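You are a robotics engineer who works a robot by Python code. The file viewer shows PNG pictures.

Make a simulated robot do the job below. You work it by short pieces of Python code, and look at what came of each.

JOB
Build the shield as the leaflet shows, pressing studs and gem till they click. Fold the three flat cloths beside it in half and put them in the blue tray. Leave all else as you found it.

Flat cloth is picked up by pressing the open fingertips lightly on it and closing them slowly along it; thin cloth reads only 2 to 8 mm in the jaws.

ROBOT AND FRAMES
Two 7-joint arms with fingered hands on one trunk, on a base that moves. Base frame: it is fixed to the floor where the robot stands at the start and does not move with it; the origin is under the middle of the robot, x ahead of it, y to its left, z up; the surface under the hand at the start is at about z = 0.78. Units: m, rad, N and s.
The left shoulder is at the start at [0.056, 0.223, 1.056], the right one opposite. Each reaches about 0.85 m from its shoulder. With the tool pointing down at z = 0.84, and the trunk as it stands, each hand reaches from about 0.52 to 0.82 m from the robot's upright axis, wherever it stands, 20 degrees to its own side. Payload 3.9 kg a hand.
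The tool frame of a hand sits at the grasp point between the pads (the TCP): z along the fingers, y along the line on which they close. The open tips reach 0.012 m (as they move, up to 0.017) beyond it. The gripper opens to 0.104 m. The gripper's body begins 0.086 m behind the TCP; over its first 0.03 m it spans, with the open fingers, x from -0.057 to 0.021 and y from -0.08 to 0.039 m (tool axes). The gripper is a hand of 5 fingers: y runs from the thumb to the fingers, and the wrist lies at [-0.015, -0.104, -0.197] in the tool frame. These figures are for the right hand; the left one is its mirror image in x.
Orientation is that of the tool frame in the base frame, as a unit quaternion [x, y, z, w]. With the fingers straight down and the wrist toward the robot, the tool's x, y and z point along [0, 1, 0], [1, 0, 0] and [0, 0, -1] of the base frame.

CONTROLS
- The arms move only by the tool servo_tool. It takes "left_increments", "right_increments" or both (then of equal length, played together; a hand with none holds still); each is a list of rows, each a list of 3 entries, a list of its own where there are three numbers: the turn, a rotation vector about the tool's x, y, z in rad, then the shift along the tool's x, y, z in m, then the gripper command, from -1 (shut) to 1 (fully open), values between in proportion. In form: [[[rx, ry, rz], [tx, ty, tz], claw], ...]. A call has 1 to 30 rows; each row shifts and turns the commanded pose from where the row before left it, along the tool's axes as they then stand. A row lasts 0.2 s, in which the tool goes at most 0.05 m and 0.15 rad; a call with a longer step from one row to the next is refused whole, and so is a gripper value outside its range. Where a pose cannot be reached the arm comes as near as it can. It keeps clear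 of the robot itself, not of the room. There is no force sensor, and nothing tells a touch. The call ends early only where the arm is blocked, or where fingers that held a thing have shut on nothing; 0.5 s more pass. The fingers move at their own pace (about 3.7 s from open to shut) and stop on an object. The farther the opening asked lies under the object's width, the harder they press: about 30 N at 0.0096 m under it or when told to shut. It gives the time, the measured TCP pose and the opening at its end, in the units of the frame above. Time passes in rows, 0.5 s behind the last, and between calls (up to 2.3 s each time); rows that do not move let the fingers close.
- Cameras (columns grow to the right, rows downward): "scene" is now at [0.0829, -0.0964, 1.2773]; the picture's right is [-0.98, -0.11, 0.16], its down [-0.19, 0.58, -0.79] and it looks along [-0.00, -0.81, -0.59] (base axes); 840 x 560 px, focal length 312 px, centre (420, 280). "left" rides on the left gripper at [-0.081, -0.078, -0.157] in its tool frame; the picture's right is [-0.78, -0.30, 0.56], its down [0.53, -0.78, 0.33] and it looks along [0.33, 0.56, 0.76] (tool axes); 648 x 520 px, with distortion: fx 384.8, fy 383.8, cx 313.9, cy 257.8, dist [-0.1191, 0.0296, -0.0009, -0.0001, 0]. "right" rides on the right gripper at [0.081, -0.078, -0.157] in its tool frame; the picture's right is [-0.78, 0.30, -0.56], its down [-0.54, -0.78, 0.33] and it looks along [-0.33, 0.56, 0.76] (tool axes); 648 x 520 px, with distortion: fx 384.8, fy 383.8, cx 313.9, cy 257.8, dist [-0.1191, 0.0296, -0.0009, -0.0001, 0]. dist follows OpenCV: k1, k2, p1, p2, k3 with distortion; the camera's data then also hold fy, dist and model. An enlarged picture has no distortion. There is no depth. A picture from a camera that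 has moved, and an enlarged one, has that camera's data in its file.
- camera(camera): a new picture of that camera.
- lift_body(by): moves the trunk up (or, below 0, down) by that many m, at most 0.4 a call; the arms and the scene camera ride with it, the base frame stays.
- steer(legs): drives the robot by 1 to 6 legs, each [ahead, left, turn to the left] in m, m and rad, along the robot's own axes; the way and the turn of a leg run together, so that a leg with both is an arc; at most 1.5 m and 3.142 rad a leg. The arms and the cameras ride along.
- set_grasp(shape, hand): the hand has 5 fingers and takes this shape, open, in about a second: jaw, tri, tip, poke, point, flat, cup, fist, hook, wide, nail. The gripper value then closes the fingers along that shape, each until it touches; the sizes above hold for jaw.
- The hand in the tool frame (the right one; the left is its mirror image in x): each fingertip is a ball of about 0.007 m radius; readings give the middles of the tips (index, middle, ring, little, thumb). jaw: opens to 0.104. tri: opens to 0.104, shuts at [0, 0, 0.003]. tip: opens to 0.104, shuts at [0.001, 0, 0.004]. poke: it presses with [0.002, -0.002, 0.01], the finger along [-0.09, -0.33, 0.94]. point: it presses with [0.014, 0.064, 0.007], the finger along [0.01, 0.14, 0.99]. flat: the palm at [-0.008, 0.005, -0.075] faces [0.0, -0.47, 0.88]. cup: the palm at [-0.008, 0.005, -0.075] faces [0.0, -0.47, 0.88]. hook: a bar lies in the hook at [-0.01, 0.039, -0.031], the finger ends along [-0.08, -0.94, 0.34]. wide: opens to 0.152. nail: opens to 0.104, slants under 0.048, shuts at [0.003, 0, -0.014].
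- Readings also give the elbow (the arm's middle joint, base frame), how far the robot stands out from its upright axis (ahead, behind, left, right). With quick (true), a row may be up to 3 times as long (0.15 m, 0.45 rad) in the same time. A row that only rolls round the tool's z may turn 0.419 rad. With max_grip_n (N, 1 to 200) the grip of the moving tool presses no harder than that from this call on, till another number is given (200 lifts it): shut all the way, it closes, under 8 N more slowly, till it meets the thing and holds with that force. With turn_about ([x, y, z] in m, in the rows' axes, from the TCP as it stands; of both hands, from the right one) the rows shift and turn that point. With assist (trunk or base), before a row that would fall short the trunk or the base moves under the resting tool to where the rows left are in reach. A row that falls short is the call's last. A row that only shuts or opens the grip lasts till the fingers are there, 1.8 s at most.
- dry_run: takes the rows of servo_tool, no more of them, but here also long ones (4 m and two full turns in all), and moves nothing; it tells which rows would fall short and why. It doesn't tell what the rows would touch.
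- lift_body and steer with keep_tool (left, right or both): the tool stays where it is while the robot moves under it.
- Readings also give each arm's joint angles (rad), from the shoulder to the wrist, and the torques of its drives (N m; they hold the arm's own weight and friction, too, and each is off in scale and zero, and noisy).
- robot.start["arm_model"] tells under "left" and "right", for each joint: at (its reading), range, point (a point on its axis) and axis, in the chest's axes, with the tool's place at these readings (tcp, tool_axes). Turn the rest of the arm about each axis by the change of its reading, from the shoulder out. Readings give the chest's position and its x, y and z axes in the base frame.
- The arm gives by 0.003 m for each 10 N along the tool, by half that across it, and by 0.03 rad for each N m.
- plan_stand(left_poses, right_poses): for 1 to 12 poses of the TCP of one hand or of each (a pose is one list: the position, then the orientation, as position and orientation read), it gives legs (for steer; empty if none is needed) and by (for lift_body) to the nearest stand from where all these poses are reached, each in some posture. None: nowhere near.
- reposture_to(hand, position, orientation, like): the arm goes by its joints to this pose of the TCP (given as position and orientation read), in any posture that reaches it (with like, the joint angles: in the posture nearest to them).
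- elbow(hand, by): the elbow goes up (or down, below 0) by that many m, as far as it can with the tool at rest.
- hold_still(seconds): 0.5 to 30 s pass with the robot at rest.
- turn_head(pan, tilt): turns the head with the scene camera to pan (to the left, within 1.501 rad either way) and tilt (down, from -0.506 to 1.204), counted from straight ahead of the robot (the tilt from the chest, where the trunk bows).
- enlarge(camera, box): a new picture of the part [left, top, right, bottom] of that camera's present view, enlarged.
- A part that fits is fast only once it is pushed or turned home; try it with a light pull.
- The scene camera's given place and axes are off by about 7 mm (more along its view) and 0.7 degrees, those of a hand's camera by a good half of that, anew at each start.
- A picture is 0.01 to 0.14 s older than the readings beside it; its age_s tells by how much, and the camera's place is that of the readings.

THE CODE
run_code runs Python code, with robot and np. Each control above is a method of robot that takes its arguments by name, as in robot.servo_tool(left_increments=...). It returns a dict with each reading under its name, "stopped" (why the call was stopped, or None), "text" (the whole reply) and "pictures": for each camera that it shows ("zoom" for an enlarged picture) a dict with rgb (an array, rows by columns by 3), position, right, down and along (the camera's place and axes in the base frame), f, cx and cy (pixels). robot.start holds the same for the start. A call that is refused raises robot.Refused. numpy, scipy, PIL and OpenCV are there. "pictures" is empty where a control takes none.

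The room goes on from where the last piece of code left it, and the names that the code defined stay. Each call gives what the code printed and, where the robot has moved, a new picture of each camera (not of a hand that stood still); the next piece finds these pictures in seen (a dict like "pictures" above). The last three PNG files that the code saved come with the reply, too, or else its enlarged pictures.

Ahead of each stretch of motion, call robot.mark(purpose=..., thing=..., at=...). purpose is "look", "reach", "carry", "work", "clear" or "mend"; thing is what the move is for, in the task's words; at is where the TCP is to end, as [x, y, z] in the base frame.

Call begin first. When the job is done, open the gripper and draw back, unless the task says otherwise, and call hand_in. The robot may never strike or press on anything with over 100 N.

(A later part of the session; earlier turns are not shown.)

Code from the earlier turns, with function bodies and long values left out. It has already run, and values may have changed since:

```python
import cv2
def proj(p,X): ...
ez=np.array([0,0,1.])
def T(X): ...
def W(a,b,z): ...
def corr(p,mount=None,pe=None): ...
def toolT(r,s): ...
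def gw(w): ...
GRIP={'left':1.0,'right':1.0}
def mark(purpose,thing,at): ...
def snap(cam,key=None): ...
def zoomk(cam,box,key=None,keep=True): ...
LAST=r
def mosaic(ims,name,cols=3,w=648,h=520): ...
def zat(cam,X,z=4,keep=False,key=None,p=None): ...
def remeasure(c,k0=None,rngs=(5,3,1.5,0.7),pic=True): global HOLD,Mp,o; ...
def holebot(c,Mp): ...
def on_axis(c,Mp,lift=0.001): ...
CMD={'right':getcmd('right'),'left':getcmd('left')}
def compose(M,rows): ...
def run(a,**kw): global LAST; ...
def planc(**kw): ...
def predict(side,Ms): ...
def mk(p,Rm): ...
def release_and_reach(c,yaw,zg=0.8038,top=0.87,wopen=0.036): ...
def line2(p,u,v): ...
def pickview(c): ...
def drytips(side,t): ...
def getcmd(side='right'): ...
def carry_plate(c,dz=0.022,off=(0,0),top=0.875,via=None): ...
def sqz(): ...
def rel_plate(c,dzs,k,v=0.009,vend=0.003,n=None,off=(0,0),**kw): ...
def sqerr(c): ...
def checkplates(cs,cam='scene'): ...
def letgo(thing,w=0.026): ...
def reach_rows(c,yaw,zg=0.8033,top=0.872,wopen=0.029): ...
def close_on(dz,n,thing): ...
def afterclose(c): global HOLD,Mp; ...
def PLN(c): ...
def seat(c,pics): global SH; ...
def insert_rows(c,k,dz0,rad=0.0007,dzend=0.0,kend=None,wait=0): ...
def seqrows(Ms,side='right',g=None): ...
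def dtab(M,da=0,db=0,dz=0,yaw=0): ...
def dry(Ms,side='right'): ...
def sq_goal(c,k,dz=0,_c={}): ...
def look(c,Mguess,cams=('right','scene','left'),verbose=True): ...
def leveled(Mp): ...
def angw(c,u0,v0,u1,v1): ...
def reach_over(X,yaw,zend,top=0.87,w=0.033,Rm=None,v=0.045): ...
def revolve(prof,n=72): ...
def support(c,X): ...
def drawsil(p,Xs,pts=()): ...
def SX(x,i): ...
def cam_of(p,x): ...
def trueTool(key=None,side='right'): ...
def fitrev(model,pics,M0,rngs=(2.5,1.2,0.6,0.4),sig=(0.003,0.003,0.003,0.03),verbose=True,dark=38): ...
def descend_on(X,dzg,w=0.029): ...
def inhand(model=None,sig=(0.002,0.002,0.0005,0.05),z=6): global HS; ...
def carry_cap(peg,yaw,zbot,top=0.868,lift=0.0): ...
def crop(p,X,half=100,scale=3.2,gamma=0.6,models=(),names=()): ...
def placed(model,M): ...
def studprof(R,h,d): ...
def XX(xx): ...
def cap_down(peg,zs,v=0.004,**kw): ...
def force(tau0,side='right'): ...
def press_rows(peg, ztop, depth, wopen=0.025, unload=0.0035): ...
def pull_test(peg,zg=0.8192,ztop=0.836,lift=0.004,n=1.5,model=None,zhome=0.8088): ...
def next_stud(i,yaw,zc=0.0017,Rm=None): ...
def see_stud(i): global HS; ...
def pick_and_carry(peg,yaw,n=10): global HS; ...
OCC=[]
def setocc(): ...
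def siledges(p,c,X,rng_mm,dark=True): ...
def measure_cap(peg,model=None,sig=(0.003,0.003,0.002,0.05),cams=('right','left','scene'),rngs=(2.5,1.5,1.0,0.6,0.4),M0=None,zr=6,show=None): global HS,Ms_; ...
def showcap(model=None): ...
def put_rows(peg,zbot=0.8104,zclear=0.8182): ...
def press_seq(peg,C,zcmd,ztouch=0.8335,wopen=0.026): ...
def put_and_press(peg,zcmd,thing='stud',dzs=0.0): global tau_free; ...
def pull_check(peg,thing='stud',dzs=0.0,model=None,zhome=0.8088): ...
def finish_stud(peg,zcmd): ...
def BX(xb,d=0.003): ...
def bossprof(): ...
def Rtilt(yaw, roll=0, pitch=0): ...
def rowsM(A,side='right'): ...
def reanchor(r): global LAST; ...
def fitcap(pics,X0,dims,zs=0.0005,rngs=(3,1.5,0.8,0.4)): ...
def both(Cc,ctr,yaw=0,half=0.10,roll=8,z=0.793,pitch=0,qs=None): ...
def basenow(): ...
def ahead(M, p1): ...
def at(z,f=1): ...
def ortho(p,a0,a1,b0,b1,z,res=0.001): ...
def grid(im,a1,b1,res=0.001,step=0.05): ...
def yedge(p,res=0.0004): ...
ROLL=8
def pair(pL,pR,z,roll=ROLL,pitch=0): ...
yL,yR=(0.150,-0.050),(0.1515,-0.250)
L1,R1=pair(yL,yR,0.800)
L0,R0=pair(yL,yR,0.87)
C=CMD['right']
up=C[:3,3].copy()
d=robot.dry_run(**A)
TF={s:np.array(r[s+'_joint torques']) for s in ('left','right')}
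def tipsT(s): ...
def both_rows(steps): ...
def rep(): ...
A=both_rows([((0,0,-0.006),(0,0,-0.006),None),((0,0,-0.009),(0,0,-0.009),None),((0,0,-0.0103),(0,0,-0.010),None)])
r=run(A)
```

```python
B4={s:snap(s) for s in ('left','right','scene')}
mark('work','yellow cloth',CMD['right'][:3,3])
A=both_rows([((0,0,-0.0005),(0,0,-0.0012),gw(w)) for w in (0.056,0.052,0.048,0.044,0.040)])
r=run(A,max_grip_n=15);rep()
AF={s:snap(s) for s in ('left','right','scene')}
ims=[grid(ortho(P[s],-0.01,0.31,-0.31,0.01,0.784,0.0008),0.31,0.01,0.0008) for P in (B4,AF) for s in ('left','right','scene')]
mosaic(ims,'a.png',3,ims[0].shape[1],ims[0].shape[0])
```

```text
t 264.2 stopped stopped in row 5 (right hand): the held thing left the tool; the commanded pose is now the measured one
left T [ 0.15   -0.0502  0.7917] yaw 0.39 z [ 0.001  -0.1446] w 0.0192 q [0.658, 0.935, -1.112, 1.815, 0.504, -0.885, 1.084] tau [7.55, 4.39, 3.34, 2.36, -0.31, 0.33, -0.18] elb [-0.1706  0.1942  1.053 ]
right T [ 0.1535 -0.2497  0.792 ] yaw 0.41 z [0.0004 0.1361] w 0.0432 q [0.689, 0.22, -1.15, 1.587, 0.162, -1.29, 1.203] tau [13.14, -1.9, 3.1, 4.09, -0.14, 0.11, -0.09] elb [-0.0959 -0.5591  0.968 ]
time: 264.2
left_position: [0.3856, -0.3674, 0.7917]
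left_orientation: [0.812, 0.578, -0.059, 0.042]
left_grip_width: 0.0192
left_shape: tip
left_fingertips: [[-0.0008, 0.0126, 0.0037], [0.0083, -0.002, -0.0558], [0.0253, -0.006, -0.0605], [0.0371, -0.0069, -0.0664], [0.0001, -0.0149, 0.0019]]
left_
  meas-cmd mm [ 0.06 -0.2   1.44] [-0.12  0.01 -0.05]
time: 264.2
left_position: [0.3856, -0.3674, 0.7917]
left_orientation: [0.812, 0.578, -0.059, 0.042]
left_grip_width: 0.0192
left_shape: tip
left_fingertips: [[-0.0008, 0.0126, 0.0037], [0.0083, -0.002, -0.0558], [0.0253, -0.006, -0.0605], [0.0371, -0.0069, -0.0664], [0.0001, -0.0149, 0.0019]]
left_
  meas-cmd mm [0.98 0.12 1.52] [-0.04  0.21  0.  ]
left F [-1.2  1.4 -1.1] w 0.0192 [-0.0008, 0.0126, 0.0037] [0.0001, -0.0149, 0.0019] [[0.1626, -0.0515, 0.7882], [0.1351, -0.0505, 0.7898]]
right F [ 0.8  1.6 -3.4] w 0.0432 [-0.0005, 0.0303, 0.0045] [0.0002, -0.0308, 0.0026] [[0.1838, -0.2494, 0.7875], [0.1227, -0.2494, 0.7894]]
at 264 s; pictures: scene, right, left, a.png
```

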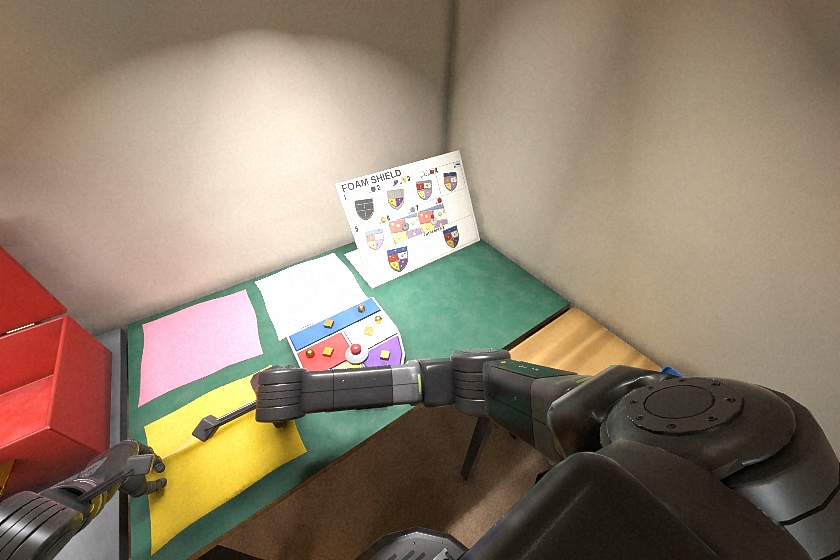

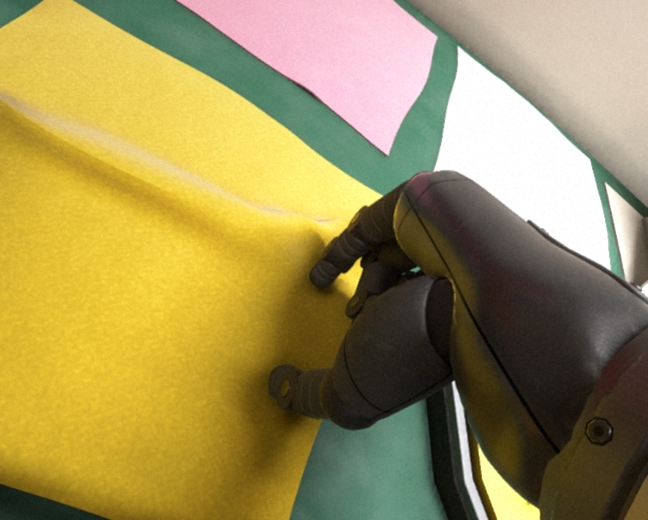

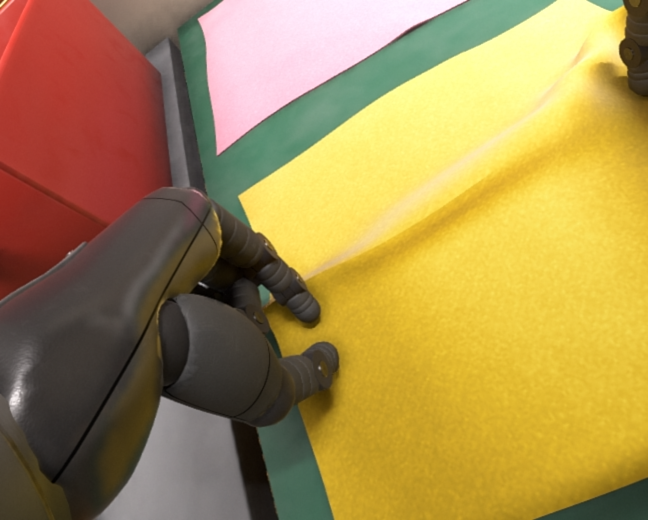

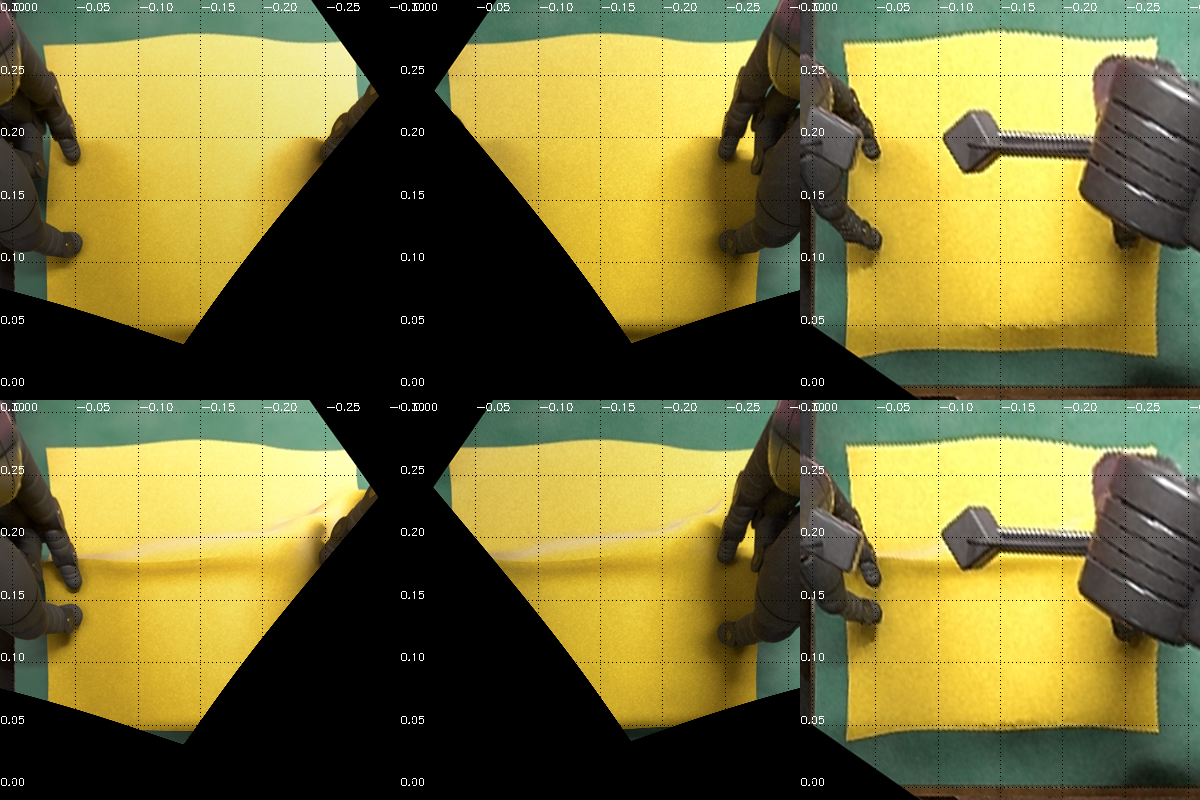

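```python
print(LAST['text'][-400:])
ims=[]
for s in ('left','right'):
    tp_=tipsT(s)
    for i in (0,1):
        for cam in ('left','right','scene'):
            try:
                z=zat(cam,W(*tp_[i]),6);q=crop(z,W(*tp_[i]),130,1.23,gamma=0.6);c=corr(q);im=q['rgb'].copy()
                for dz,col in ((0,(255,0,0)),(0.7838-tp_[i][2],(0,0,255))):
                    u,v=proj(c,W(*tp_[i])+[0,0,dz])[0];cv2.circle(im,(int(u),int(v)),2,col,-1)
                cv2.putText(im,'%s %s from %s'%(s,('index','thumb')[i],cam),(3,14),0,0.5,(255,255,255),1);ims.append(im)
            except Exception as e: ims.append(np.zeros((320,320,3),np.uint8))
mosaic([ims[j*3+i] for i in range(3) for j in range(4)],'a.png',4,320,320)
```

```text
trunk travel left (down, up): [-0.33, 0.062]
robot x, y, heading: [-0.1336, -0.4291, -0.341]
stands out: [0.52, 0.35, 0.55, 0.35]
chest position: [-0.156, -0.4195, 1.2153]
chest axes: [[0.9415, -0.3365, -0.0159], [0.3365, 0.9417, -0.0012], [0.0154, -0.0043, 0.9999]]
head pan, tilt: [-0.6, 0.749]
stopped in row 5 (right hand): the held thing left the tool; the commanded pose is now the measured one
at 264 s; pictures: a.png
```

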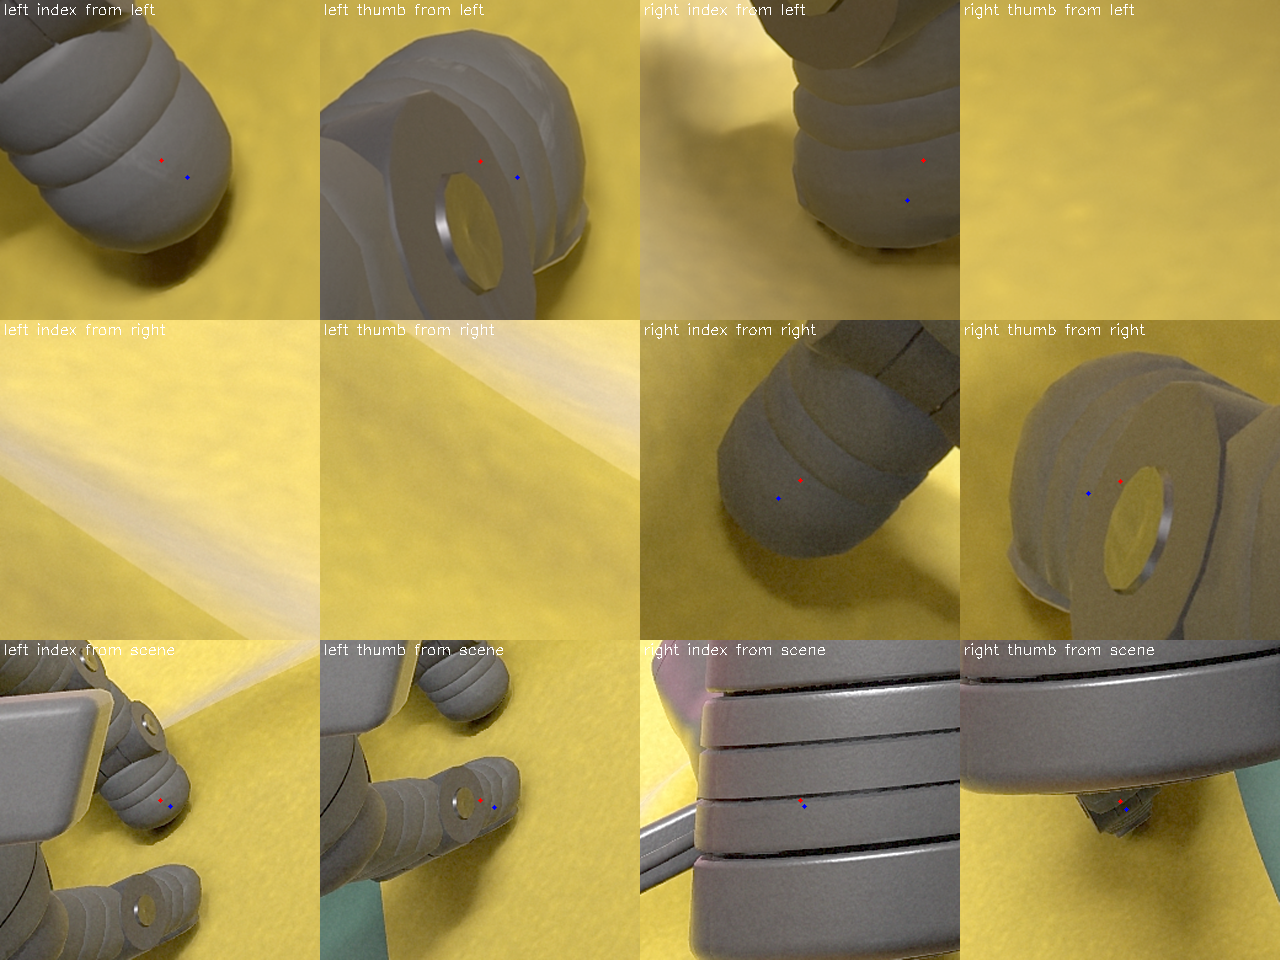

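```python
a=zoomk('left',[220,230,380,358.4],keep=False);b=zoomk('left',[488,0,648,128.4],keep=False);c_=zoomk('right',[0,40,200,200.5],keep=False);d_=zoomk('scene',[120,400,260,493.3],keep=False)
def enh(im): 
    x=im.astype(float)/255;return (255*np.clip(x**1.8*1.15,0,1)).astype(np.uint8)
mosaic([enh(p['rgb']) for p in (a,b,c_,d_)],'a.png',2)
```

```text
at 264 s; pictures: a.png
```

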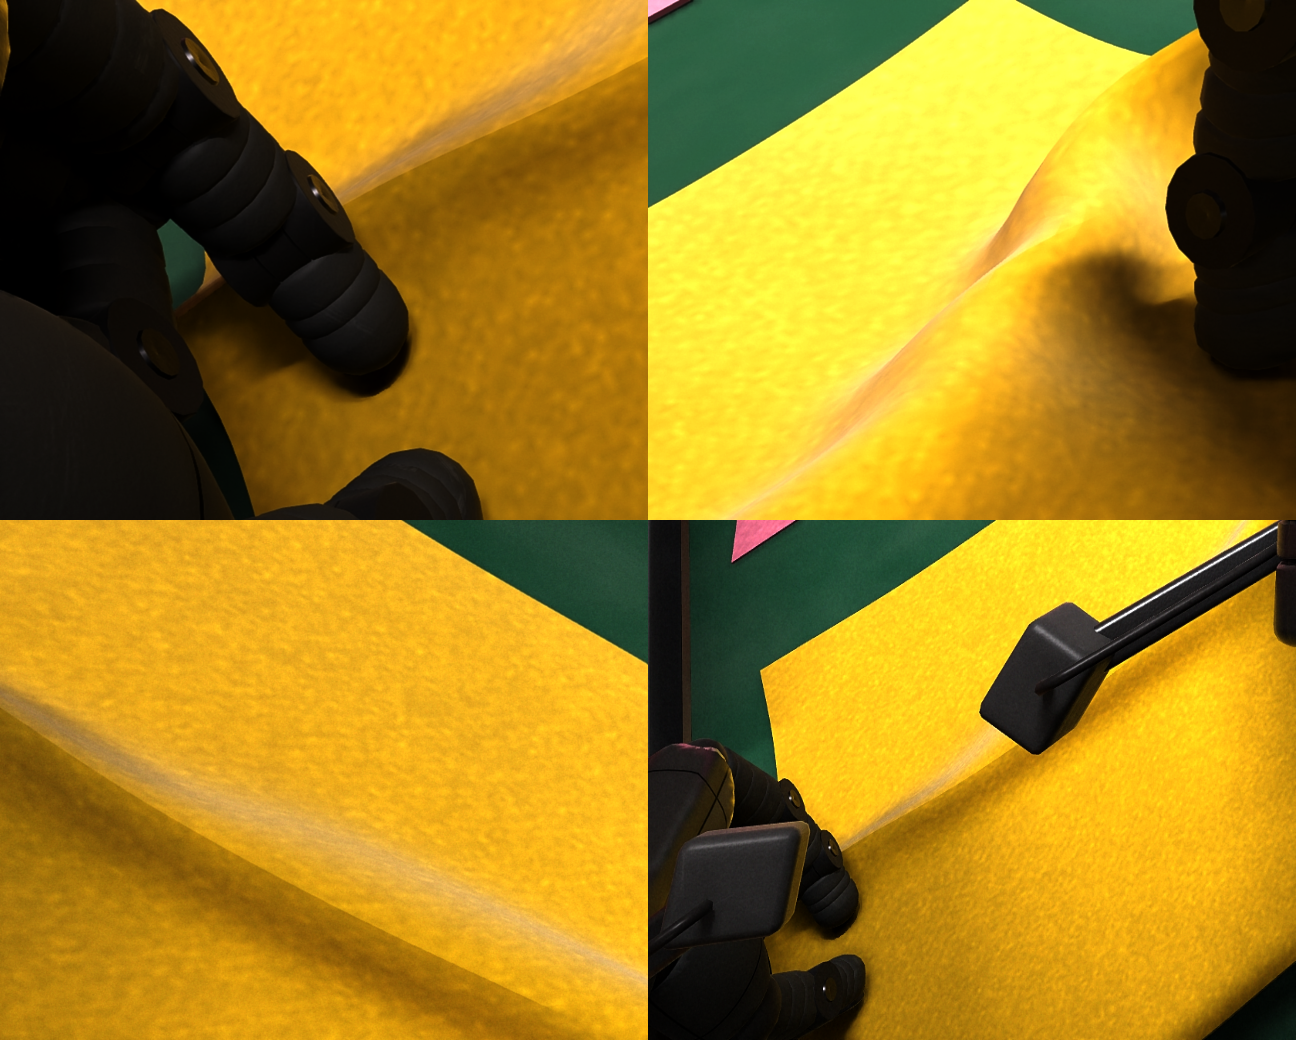

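```python
GRIP['left']=gw(0.020);GRIP['right']=gw(0.043)
mark('mend','yellow cloth',dtab(CMD['right'],-0.029)[:3,3])
steps=[((-0.021*f,0,-0.001),(-0.029*f,0,-0.001),None) for f in (0.1,0.3,0.55,0.8,1.0)]
r=run(both_rows(steps),max_grip_n=200);rep()
AF={s:snap(s) for s in ('left','right','scene')}
ims=[grid(ortho(P[s],-0.01,0.31,-0.31,0.01,0.784,0.0008),0.31,0.01,0.0008) for P in (AF,) for s in ('left','right','scene')]
mosaic(ims,'a.png',3,ims[0].shape[1],ims[0].shape[0])
```

```text
t 265.7 stopped None
left T [ 0.1311 -0.049   0.7926] yaw 0.49 z [ 0.0039 -0.144 ] w 0.0198 q [0.614, 0.972, -1.101, 1.885, 0.461, -0.894, 1.129] tau [6.12, 3.84, 1.82, 2.46, 0.01, 0.07, -0.28] elb [-0.1828  0.2016  1.056 ]
right T [ 0.1257 -0.2497  0.7913] yaw 0.40 z [0.0016 0.1377] w 0.0441 q [0.641, 0.243, -1.162, 1.679, 0.115, -1.339, 1.234] tau [11.21, -1.17, 2.46, 4.07, 0.11, -0.06, -0.11] elb [-0.1093 -0.566   0.959 ]
  meas-cmd mm [2.15 1.07 3.34] [-0.14 -0.14  0.05]
  meas-cmd mm [2.18 0.14 1.82] [ 0.02  0.12 -0.  ]
left F [-3.   1.1 -3.3] w 0.0198 [-0.0002, 0.0163, 0.0036] [-0.0004, -0.0168, 0.0032] [[0.1474, -0.0495, 0.7891], [0.1143, -0.05, 0.7894]]
right F [-2.8  1.3 -4. ] w 0.0441 [-0.0005, 0.0303, 0.0045] [0.001, -0.0275, 0.0029] [[0.156, -0.2493, 0.7869], [0.0981, -0.2485, 0.7885]]
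at 266 s; pictures: scene, right, left, a.png
```

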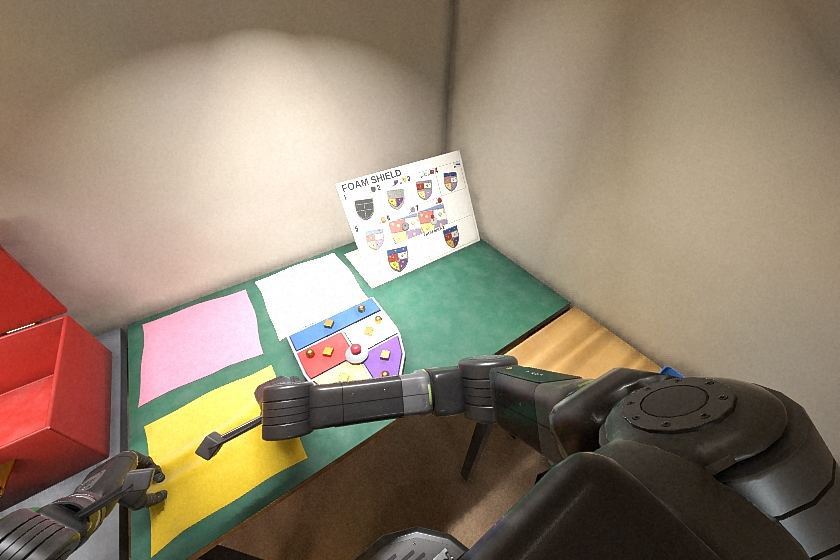

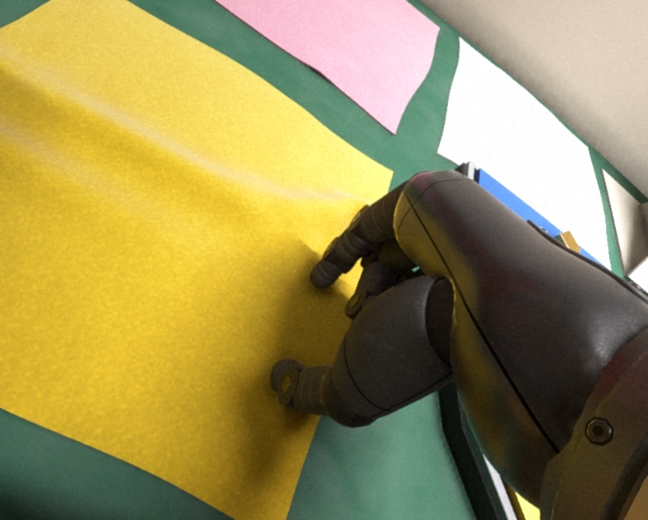

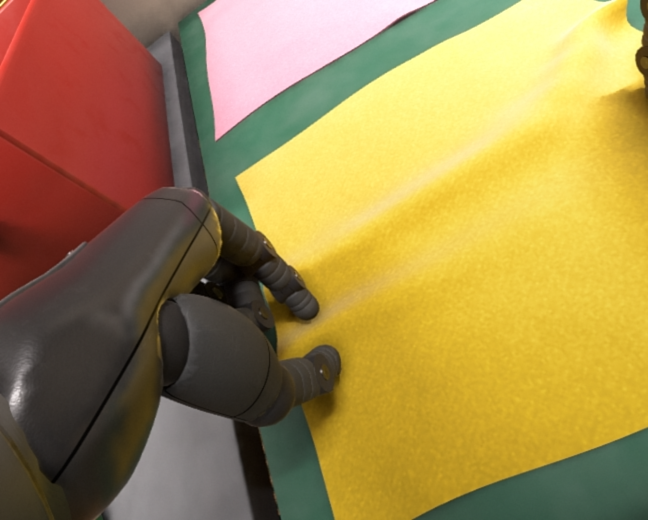

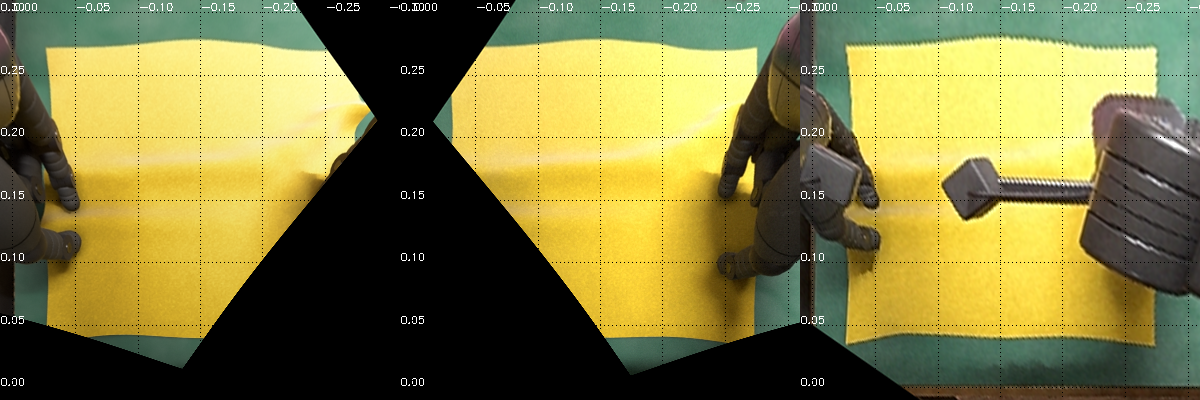

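```python
def corners(P=None,box=(-0.01,0.31,-0.31,0.01),name='a.png',cams=('left','right','scene'),z=0.784):
    P={s:snap(s) for s in cams}
    ims=[grid(ortho(P[s],*box,z,0.0008),box[1],box[3],0.0008) for s in cams];mosaic(ims,name,len(cams),ims[0].shape[1],ims[0].shape[0]);return P
dl=0.7943-CMD['left'][2,3];dr=0.7935-CMD['right'][2,3]
steps=[((0,0,dl),(0,0,dr),None)]+[((-0.014*f,0,dl),(-0.018*f,0,dr),None) for f in (0.1,0.35,0.6,0.85,1.0)]
r=run(both_rows(steps));rep();P3=corners()
```

```text
t 267.9 stopped None
left T [ 0.1147 -0.05    0.7952] yaw 0.48 z [ 0.0006 -0.1417] w 0.0216 q [0.585, 1.0, -1.096, 1.943, 0.438, -0.913, 1.159] tau [6.88, 4.16, 3.55, 2.65, -0.37, 0.46, -0.23] elb [-0.1911  0.2071  1.059 ]
right T [ 0.1057 -0.2493  0.7936] yaw 0.41 z [0.0004 0.1361] w 0.0438 q [0.611, 0.253, -1.173, 1.745, 0.091, -1.384, 1.251] tau [12.75, -1.15, 3.72, 4.69, -0.74, 0.45, 0.04] elb [-0.1175 -0.5699  0.953 ]
  meas-cmd mm [-0.24  0.03  0.9 ] [ 0.04 -0.01  0.04]
  meas-cmd mm [0.22 0.5  0.1 ] [-0.04  0.21  0.  ]
left F [-2.   1.3 -1. ] w 0.0216 [0.0, 0.0173, 0.0041] [-0.0004, -0.0178, 0.0034] [[0.132, -0.0504, 0.7911], [0.0969, -0.051, 0.7919]]
right F [-1.2  0.5 -1.6] w 0.0438 [0.0002, 0.0292, 0.0032] [-0.0002, -0.0305, 0.0037] [[0.1349, -0.2485, 0.7905], [0.0752, -0.2492, 0.7899]]
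at 268 s; pictures: scene, right, left, a.png
```

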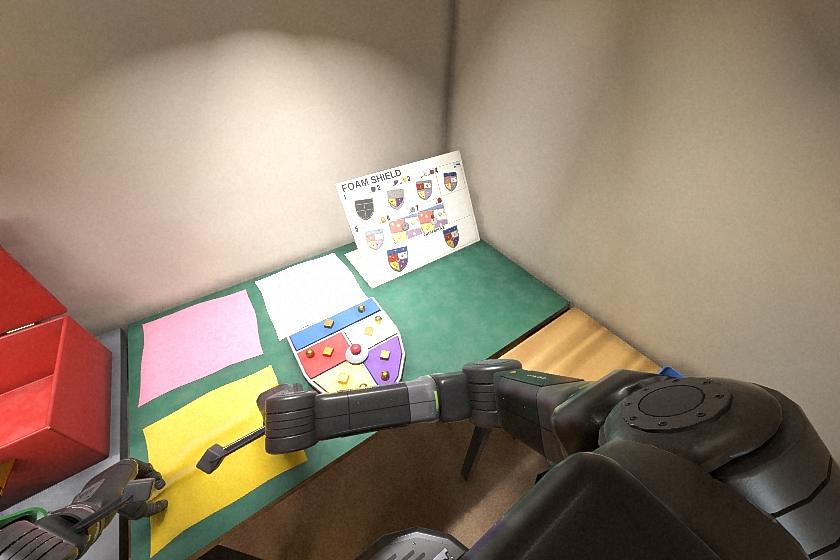

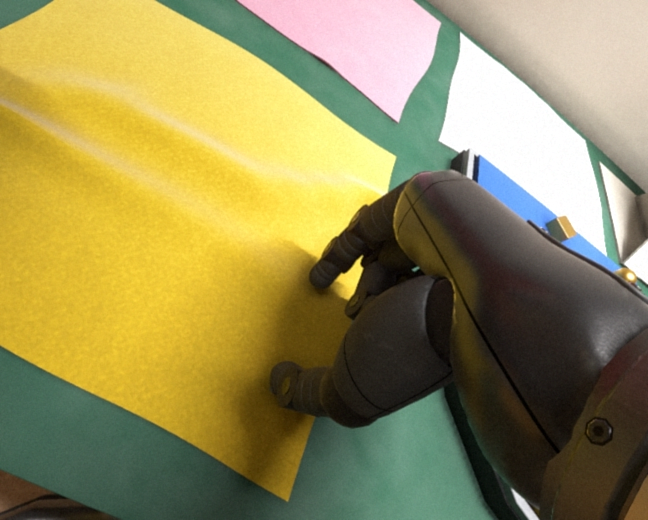

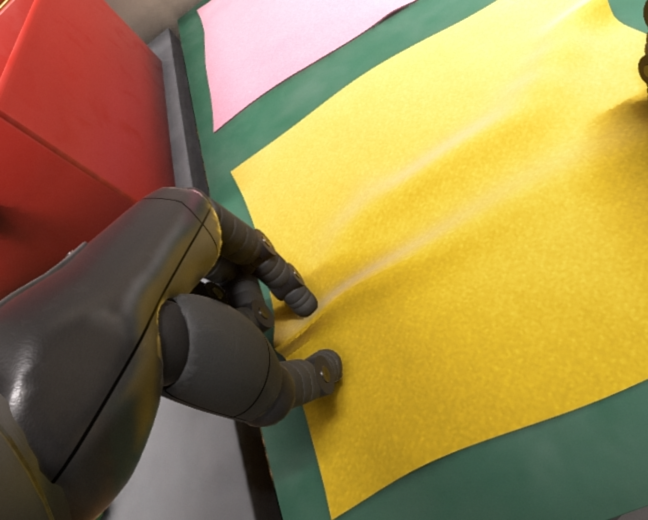

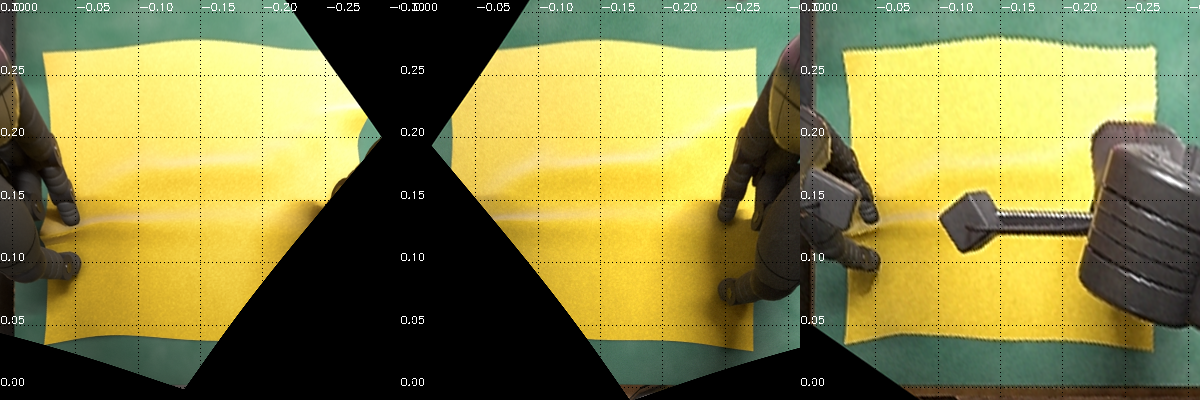

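```python
tl_=tipsT('left');tr_=tipsT('right')
a=zat('left',W(*tl_.mean(0)),4);b=zat('scene',W(*tl_.mean(0)),6);c_=zat('right',W(*tr_.mean(0)),3.2);d_=zoomk('left',[520,0,648,102.7],keep=False)
def enh(im,g=1.0): 
    x=im.astype(float)/255;return (255*np.clip(x**g,0,1)).astype(np.uint8)
mosaic([enh(p['rgb']) for p in (a,b,c_,d_)],'a.png',2)
```

```text
at 268 s; pictures: a.png
```

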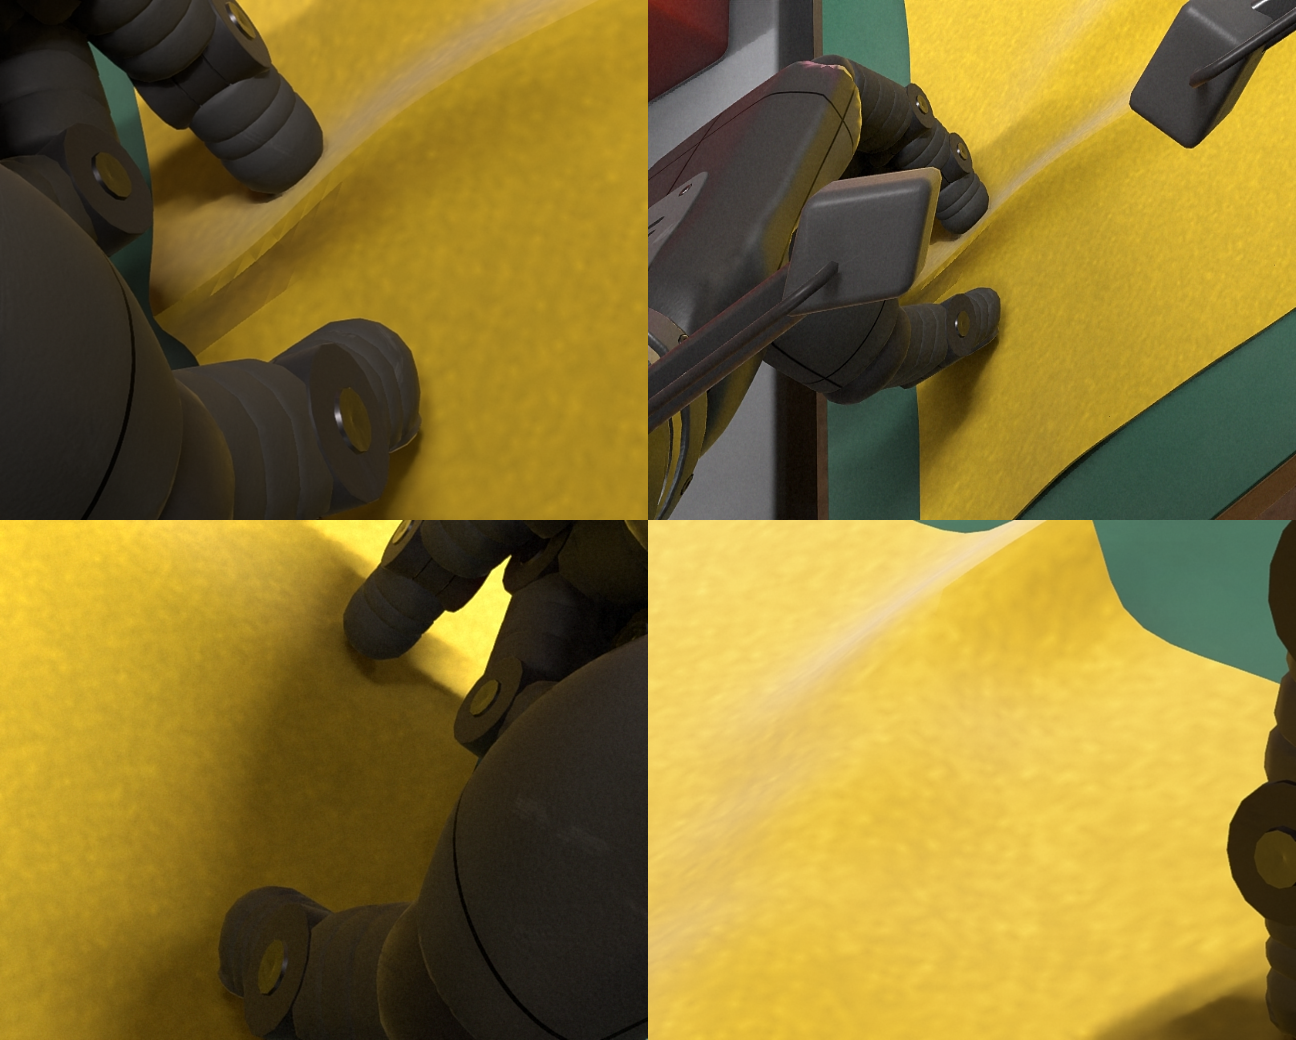

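```python
dl=0.7925-CMD['left'][2,3];dr=0.7919-CMD['right'][2,3]
steps=[((0,0,dl),(0,0,dr),None)]+[((0,0,dl),(-0.001*k,0,dr),None) for k in range(1,13)]
A=both_rows(steps)
for k,row in enumerate(A['left_increments']): row[2]=gw(0.020+0.0031*k)
r=run(A);rep();P4=corners()
```

```text
t 271.4 stopped None
left T [ 0.1145 -0.0501  0.7928] yaw 0.32 z [ 0.0004 -0.1417] w 0.0552 q [0.581, 0.997, -1.096, 1.937, 0.435, -0.908, 1.159] tau [7.12, 4.49, 3.91, 2.84, -0.38, 0.53, -0.17] elb [-0.192   0.2068  1.058 ]
right T [ 0.0934 -0.2496  0.7921] yaw 0.41 z [0.0004 0.1361] w 0.0435 q [0.588, 0.262, -1.182, 1.78, 0.07, -1.401, 1.264] tau [12.69, -1.54, 3.89, 4.66, -0.58, 0.34, -0.05] elb [-0.1241 -0.5722  0.95  ]
  meas-cmd mm [-0.43 -0.03  0.3 ] [ 0.04 -0.02 -0.12]
  meas-cmd mm [-0.11  0.27  0.2 ] [-0.04  0.21  0.  ]
left F [-2.5  2.   0.4] w 0.0552 [-0.0006, 0.0351, 0.0042] [0.0, -0.0361, 0.0033] [[0.1496, -0.0511, 0.7887], [0.0784, -0.0507, 0.7895]]
right F [-1.   0.9 -1.7] w 0.0435 [0.0002, 0.0292, 0.0032] [0.0002, -0.0289, 0.0032] [[0.1226, -0.2487, 0.789], [0.0645, -0.2491, 0.7889]]
at 271 s; pictures: scene, right, left, a.png
```

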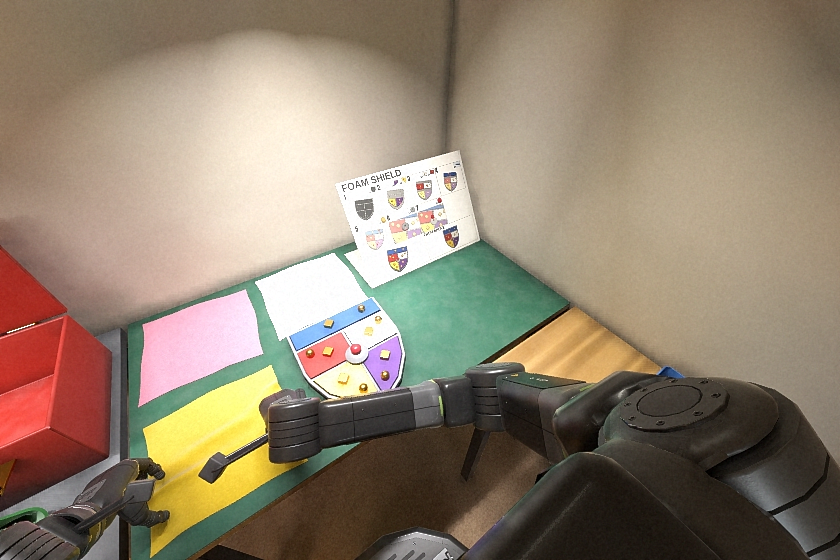

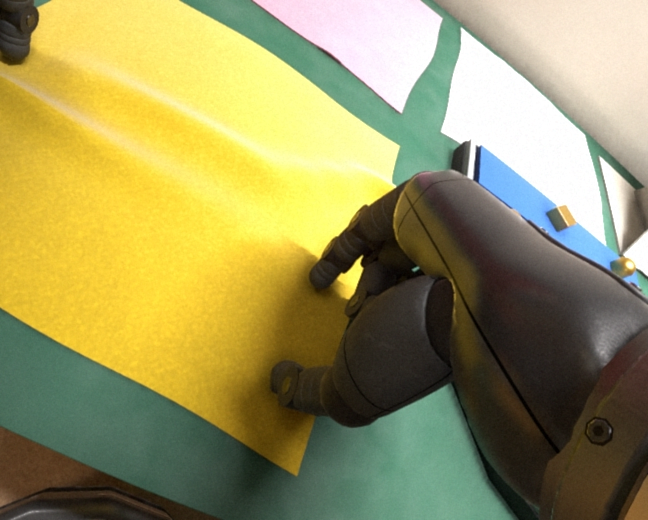

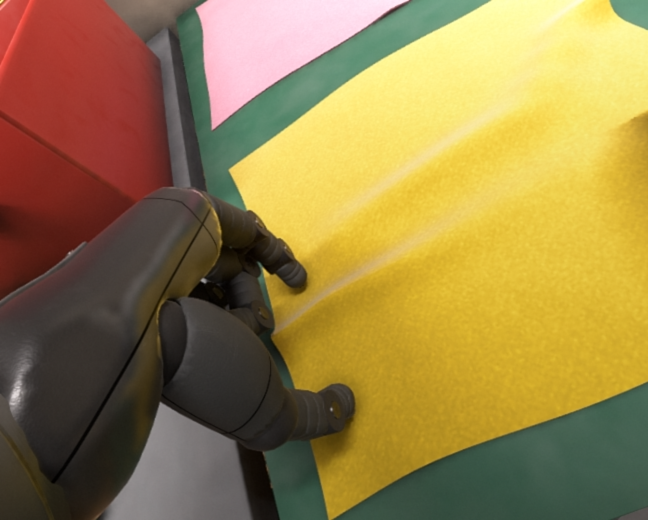

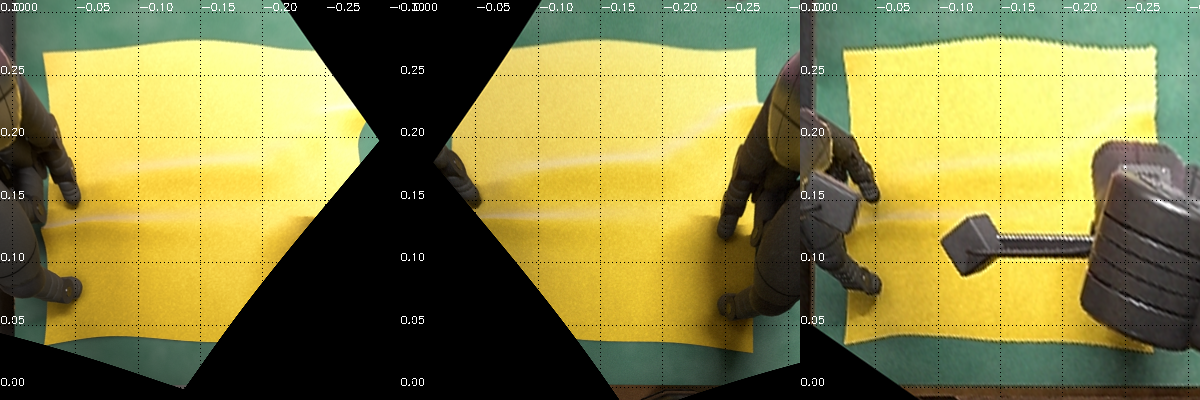

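```python
a=zoomk('right',[0,0,108,86.7],keep=False);tl_=tipsT('left');c=corr(a);im=a['rgb'].copy()
X=W(*tl_[0]);dep=np.linalg.norm(X-c['position']);u,v=proj(c,X)[0];print(u,v,c['f'],dep,np.degrees(np.arcsin((c['position']-X)[2]/dep)))
for r_,col in ((0.0055,(255,0,0)),(0.007,(0,255,255))):
    cv2.polylines(im,[proj(c,X+r_*np.array([[np.cos(t)*e1[k]+np.sin(t)*e2[k] for k in range(3)] for t in np.linspace(0,6.3,40) for e1,e2 in [(lambda d:(np.cross(d,ez)/np.linalg.norm(np.cross(d,ez)),np.cross(d,np.cross(d,ez))/np.linalg.norm(np.cross(d,ez))))((X-c['position'])/dep)]])).astype(np.int32)],False,col,1)
u,v=proj(c,np.r_[X[:2],0.7838])[0];cv2.circle(im,(int(u),int(v)),3,(0,0,255),-1)
mosaic([a['rgb'],im],'a.png',2)
```

```text
100.95355499511106 294.3131337126067 1852.7 0.26075639119395394 40.594270494247745
at 271 s; pictures: a.png
```

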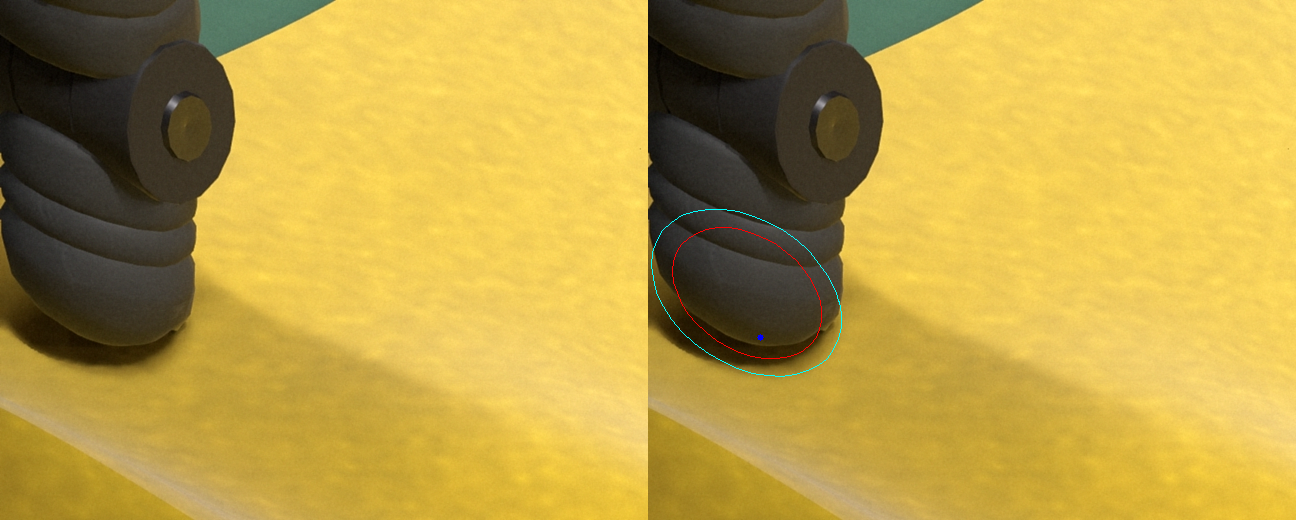

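```python
yL,yR=(0.1515,-0.050),(0.154,-0.250);PITCH=1.0
L1,R1=pair(yL,yR,0.7872,pitch=PITCH);R1=(R1[0]+[0,0,0.0003],R1[1])
def hop(s,P,h=0.804):
    C=CMD[s];a=C[:3,3].copy();a[2]=h;b=P[0].copy();b[2]=h;return [(a,C[:3,:3]),(b,P[1]),P]
A=planc(left=hop('left',L1),right=hop('right',R1),gl=gw(0.062),gr=gw(0.062),gfrac=(0.1,0.5),blend=0.008,vend=0.002,v=0.018)
print(len(A['left_increments']));print(np.array([T(M[:3,3]) for M in rowsM(A,'right')]).round(4))
mark('mend','yellow cloth',R1[0]);r=run(A);rep();P5=corners()
```

```text
7
[[ 0.0958 -0.2498  0.8031]
 [ 0.1103 -0.2499  0.804 ]
 [ 0.1256 -0.2499  0.804 ]
 [ 0.1409 -0.25    0.804 ]
 [ 0.153  -0.25    0.8007]
 [ 0.154  -0.25    0.7892]
 [ 0.154  -0.25    0.7875]]
t 273.5 stopped None
left T [ 0.152  -0.0498  0.7925] yaw 0.39 z [-0.0044 -0.1382] w 0.0624 q [0.653, 0.922, -1.093, 1.799, 0.518, -0.895, 1.058] tau [5.88, 3.68, 2.22, 1.71, -0.05, 0.23, -0.22] elb [-0.1696  0.1914  1.051 ]
right T [ 0.1548 -0.2493  0.7912] yaw 0.69 z [-0.0124  0.1425] w 0.0609 q [0.681, 0.211, -1.124, 1.566, 0.176, -1.278, 1.173] tau [11.58, -1.48, 2.44, 2.97, 0.06, 0.08, -0.07] elb [-0.0978 -0.5566  0.967 ]
  meas-cmd mm [0.55 0.2  5.3 ] [-0.17 -0.67 -0.25]
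  meas-cmd mm [0.81 0.67 3.7 ] [ 0.07 -0.42 -0.1 ]
left F [-0.6 -0.  -5.5] w 0.0624 [-0.0001, 0.0368, 0.0041] [-0.0007, -0.0394, 0.0038] [[0.1888, -0.0502, 0.7883], [0.1126, -0.0513, 0.789]]
right F [ 2.1  2.1 -7.5] w 0.0609 [0.0003, 0.038, 0.0043] [-0.0007, -0.038, 0.0028] [[0.1927, -0.248, 0.7866], [0.1168, -0.2501, 0.7887]]
at 274 s; pictures: scene, right, left, a.png
```

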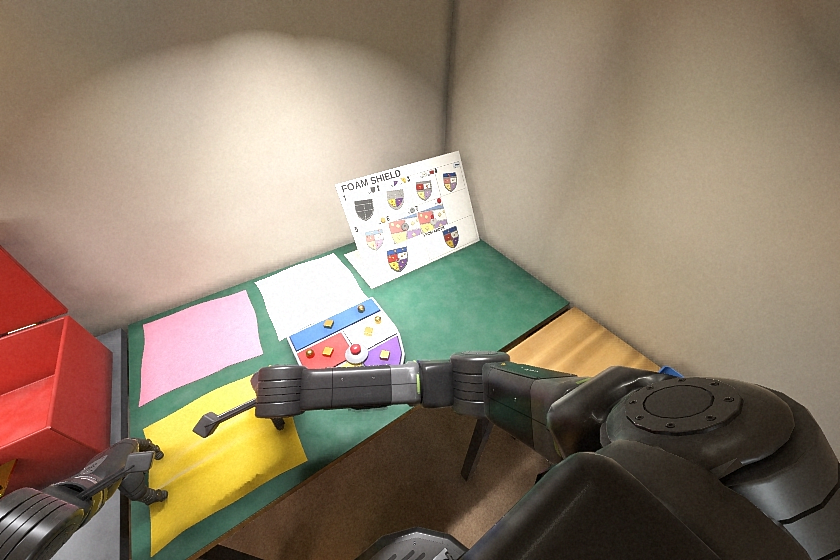

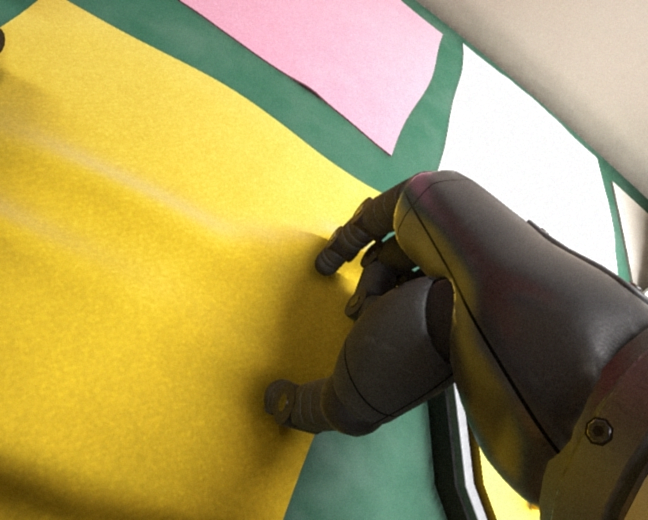

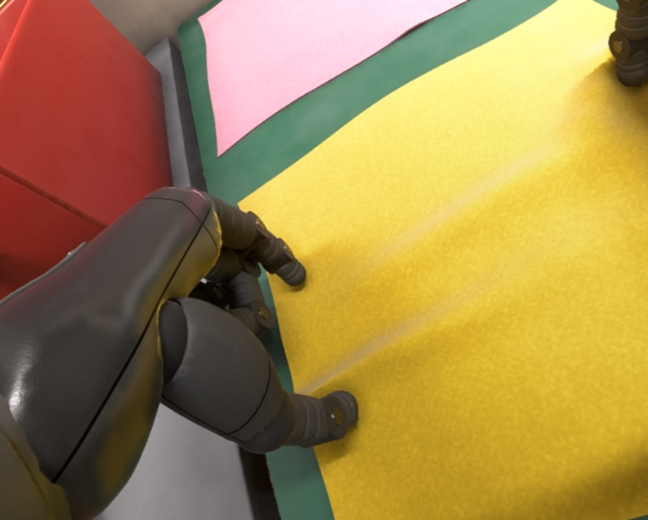

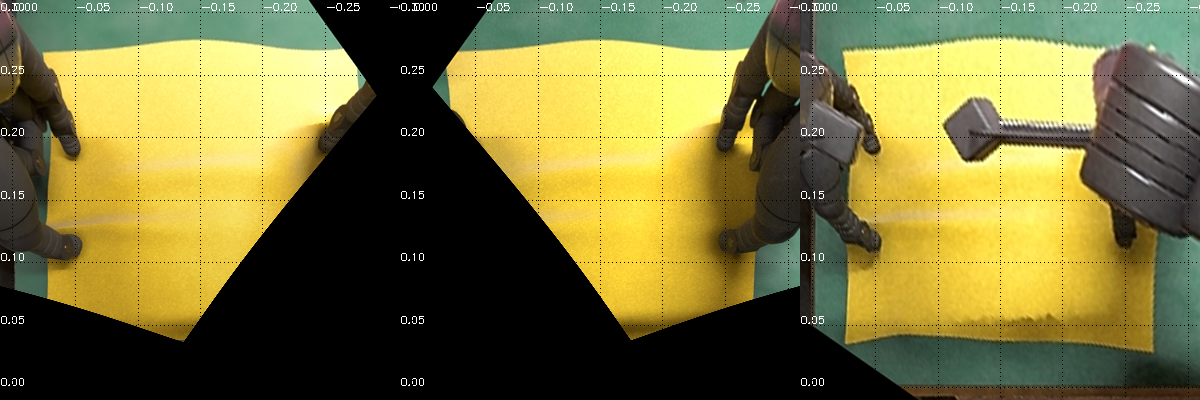

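```python
mark('work','yellow cloth',CMD['right'][:3,3])
A=both_rows([((0,0,0),(0,0,0),-1.0)]*2)
r=run(A,max_grip_n=7.5);rep();P6=corners()
```

```text
t 277.7 stopped None
left T [ 0.1532 -0.0504  0.7918] yaw 0.43 z [-0.0105 -0.1437] w 0.0225 q [0.656, 0.92, -1.093, 1.796, 0.529, -0.895, 1.052] tau [6.27, 4.12, 1.89, 1.98, -0.08, -0.07, -0.3] elb [-0.1683  0.1908  1.051 ]
right T [ 0.1568 -0.2492  0.7909] yaw 0.60 z [-0.0084  0.1445] w 0.033 q [0.681, 0.209, -1.124, 1.564, 0.171, -1.274, 1.175] tau [10.64, -1.28, 1.94, 3.55, 0.39, -0.13, -0.06] elb [-0.0982 -0.5556  0.966 ]
  meas-cmd mm [ 1.73 -0.44  4.6 ] [-0.35 -0.23 -0.21]
  meas-cmd mm [2.76 0.84 3.4 ] [ 0.11 -0.67 -0.19]
left F [-1.9  1.2 -3.9] w 0.0225 [-0.0013, 0.0177, 0.0031] [-0.0011, -0.0085, 0.0009] [[0.1709, -0.052, 0.7887], [0.1447, -0.0517, 0.7912]]
right F [-1.9  1.9 -5.9] w 0.033 [0.0008, 0.0289, 0.0023] [0.0017, -0.0075, -0.0003] [[0.1856, -0.2477, 0.7885], [0.1493, -0.2476, 0.7915]]
at 279 s; pictures: scene, right, left, a.png
```

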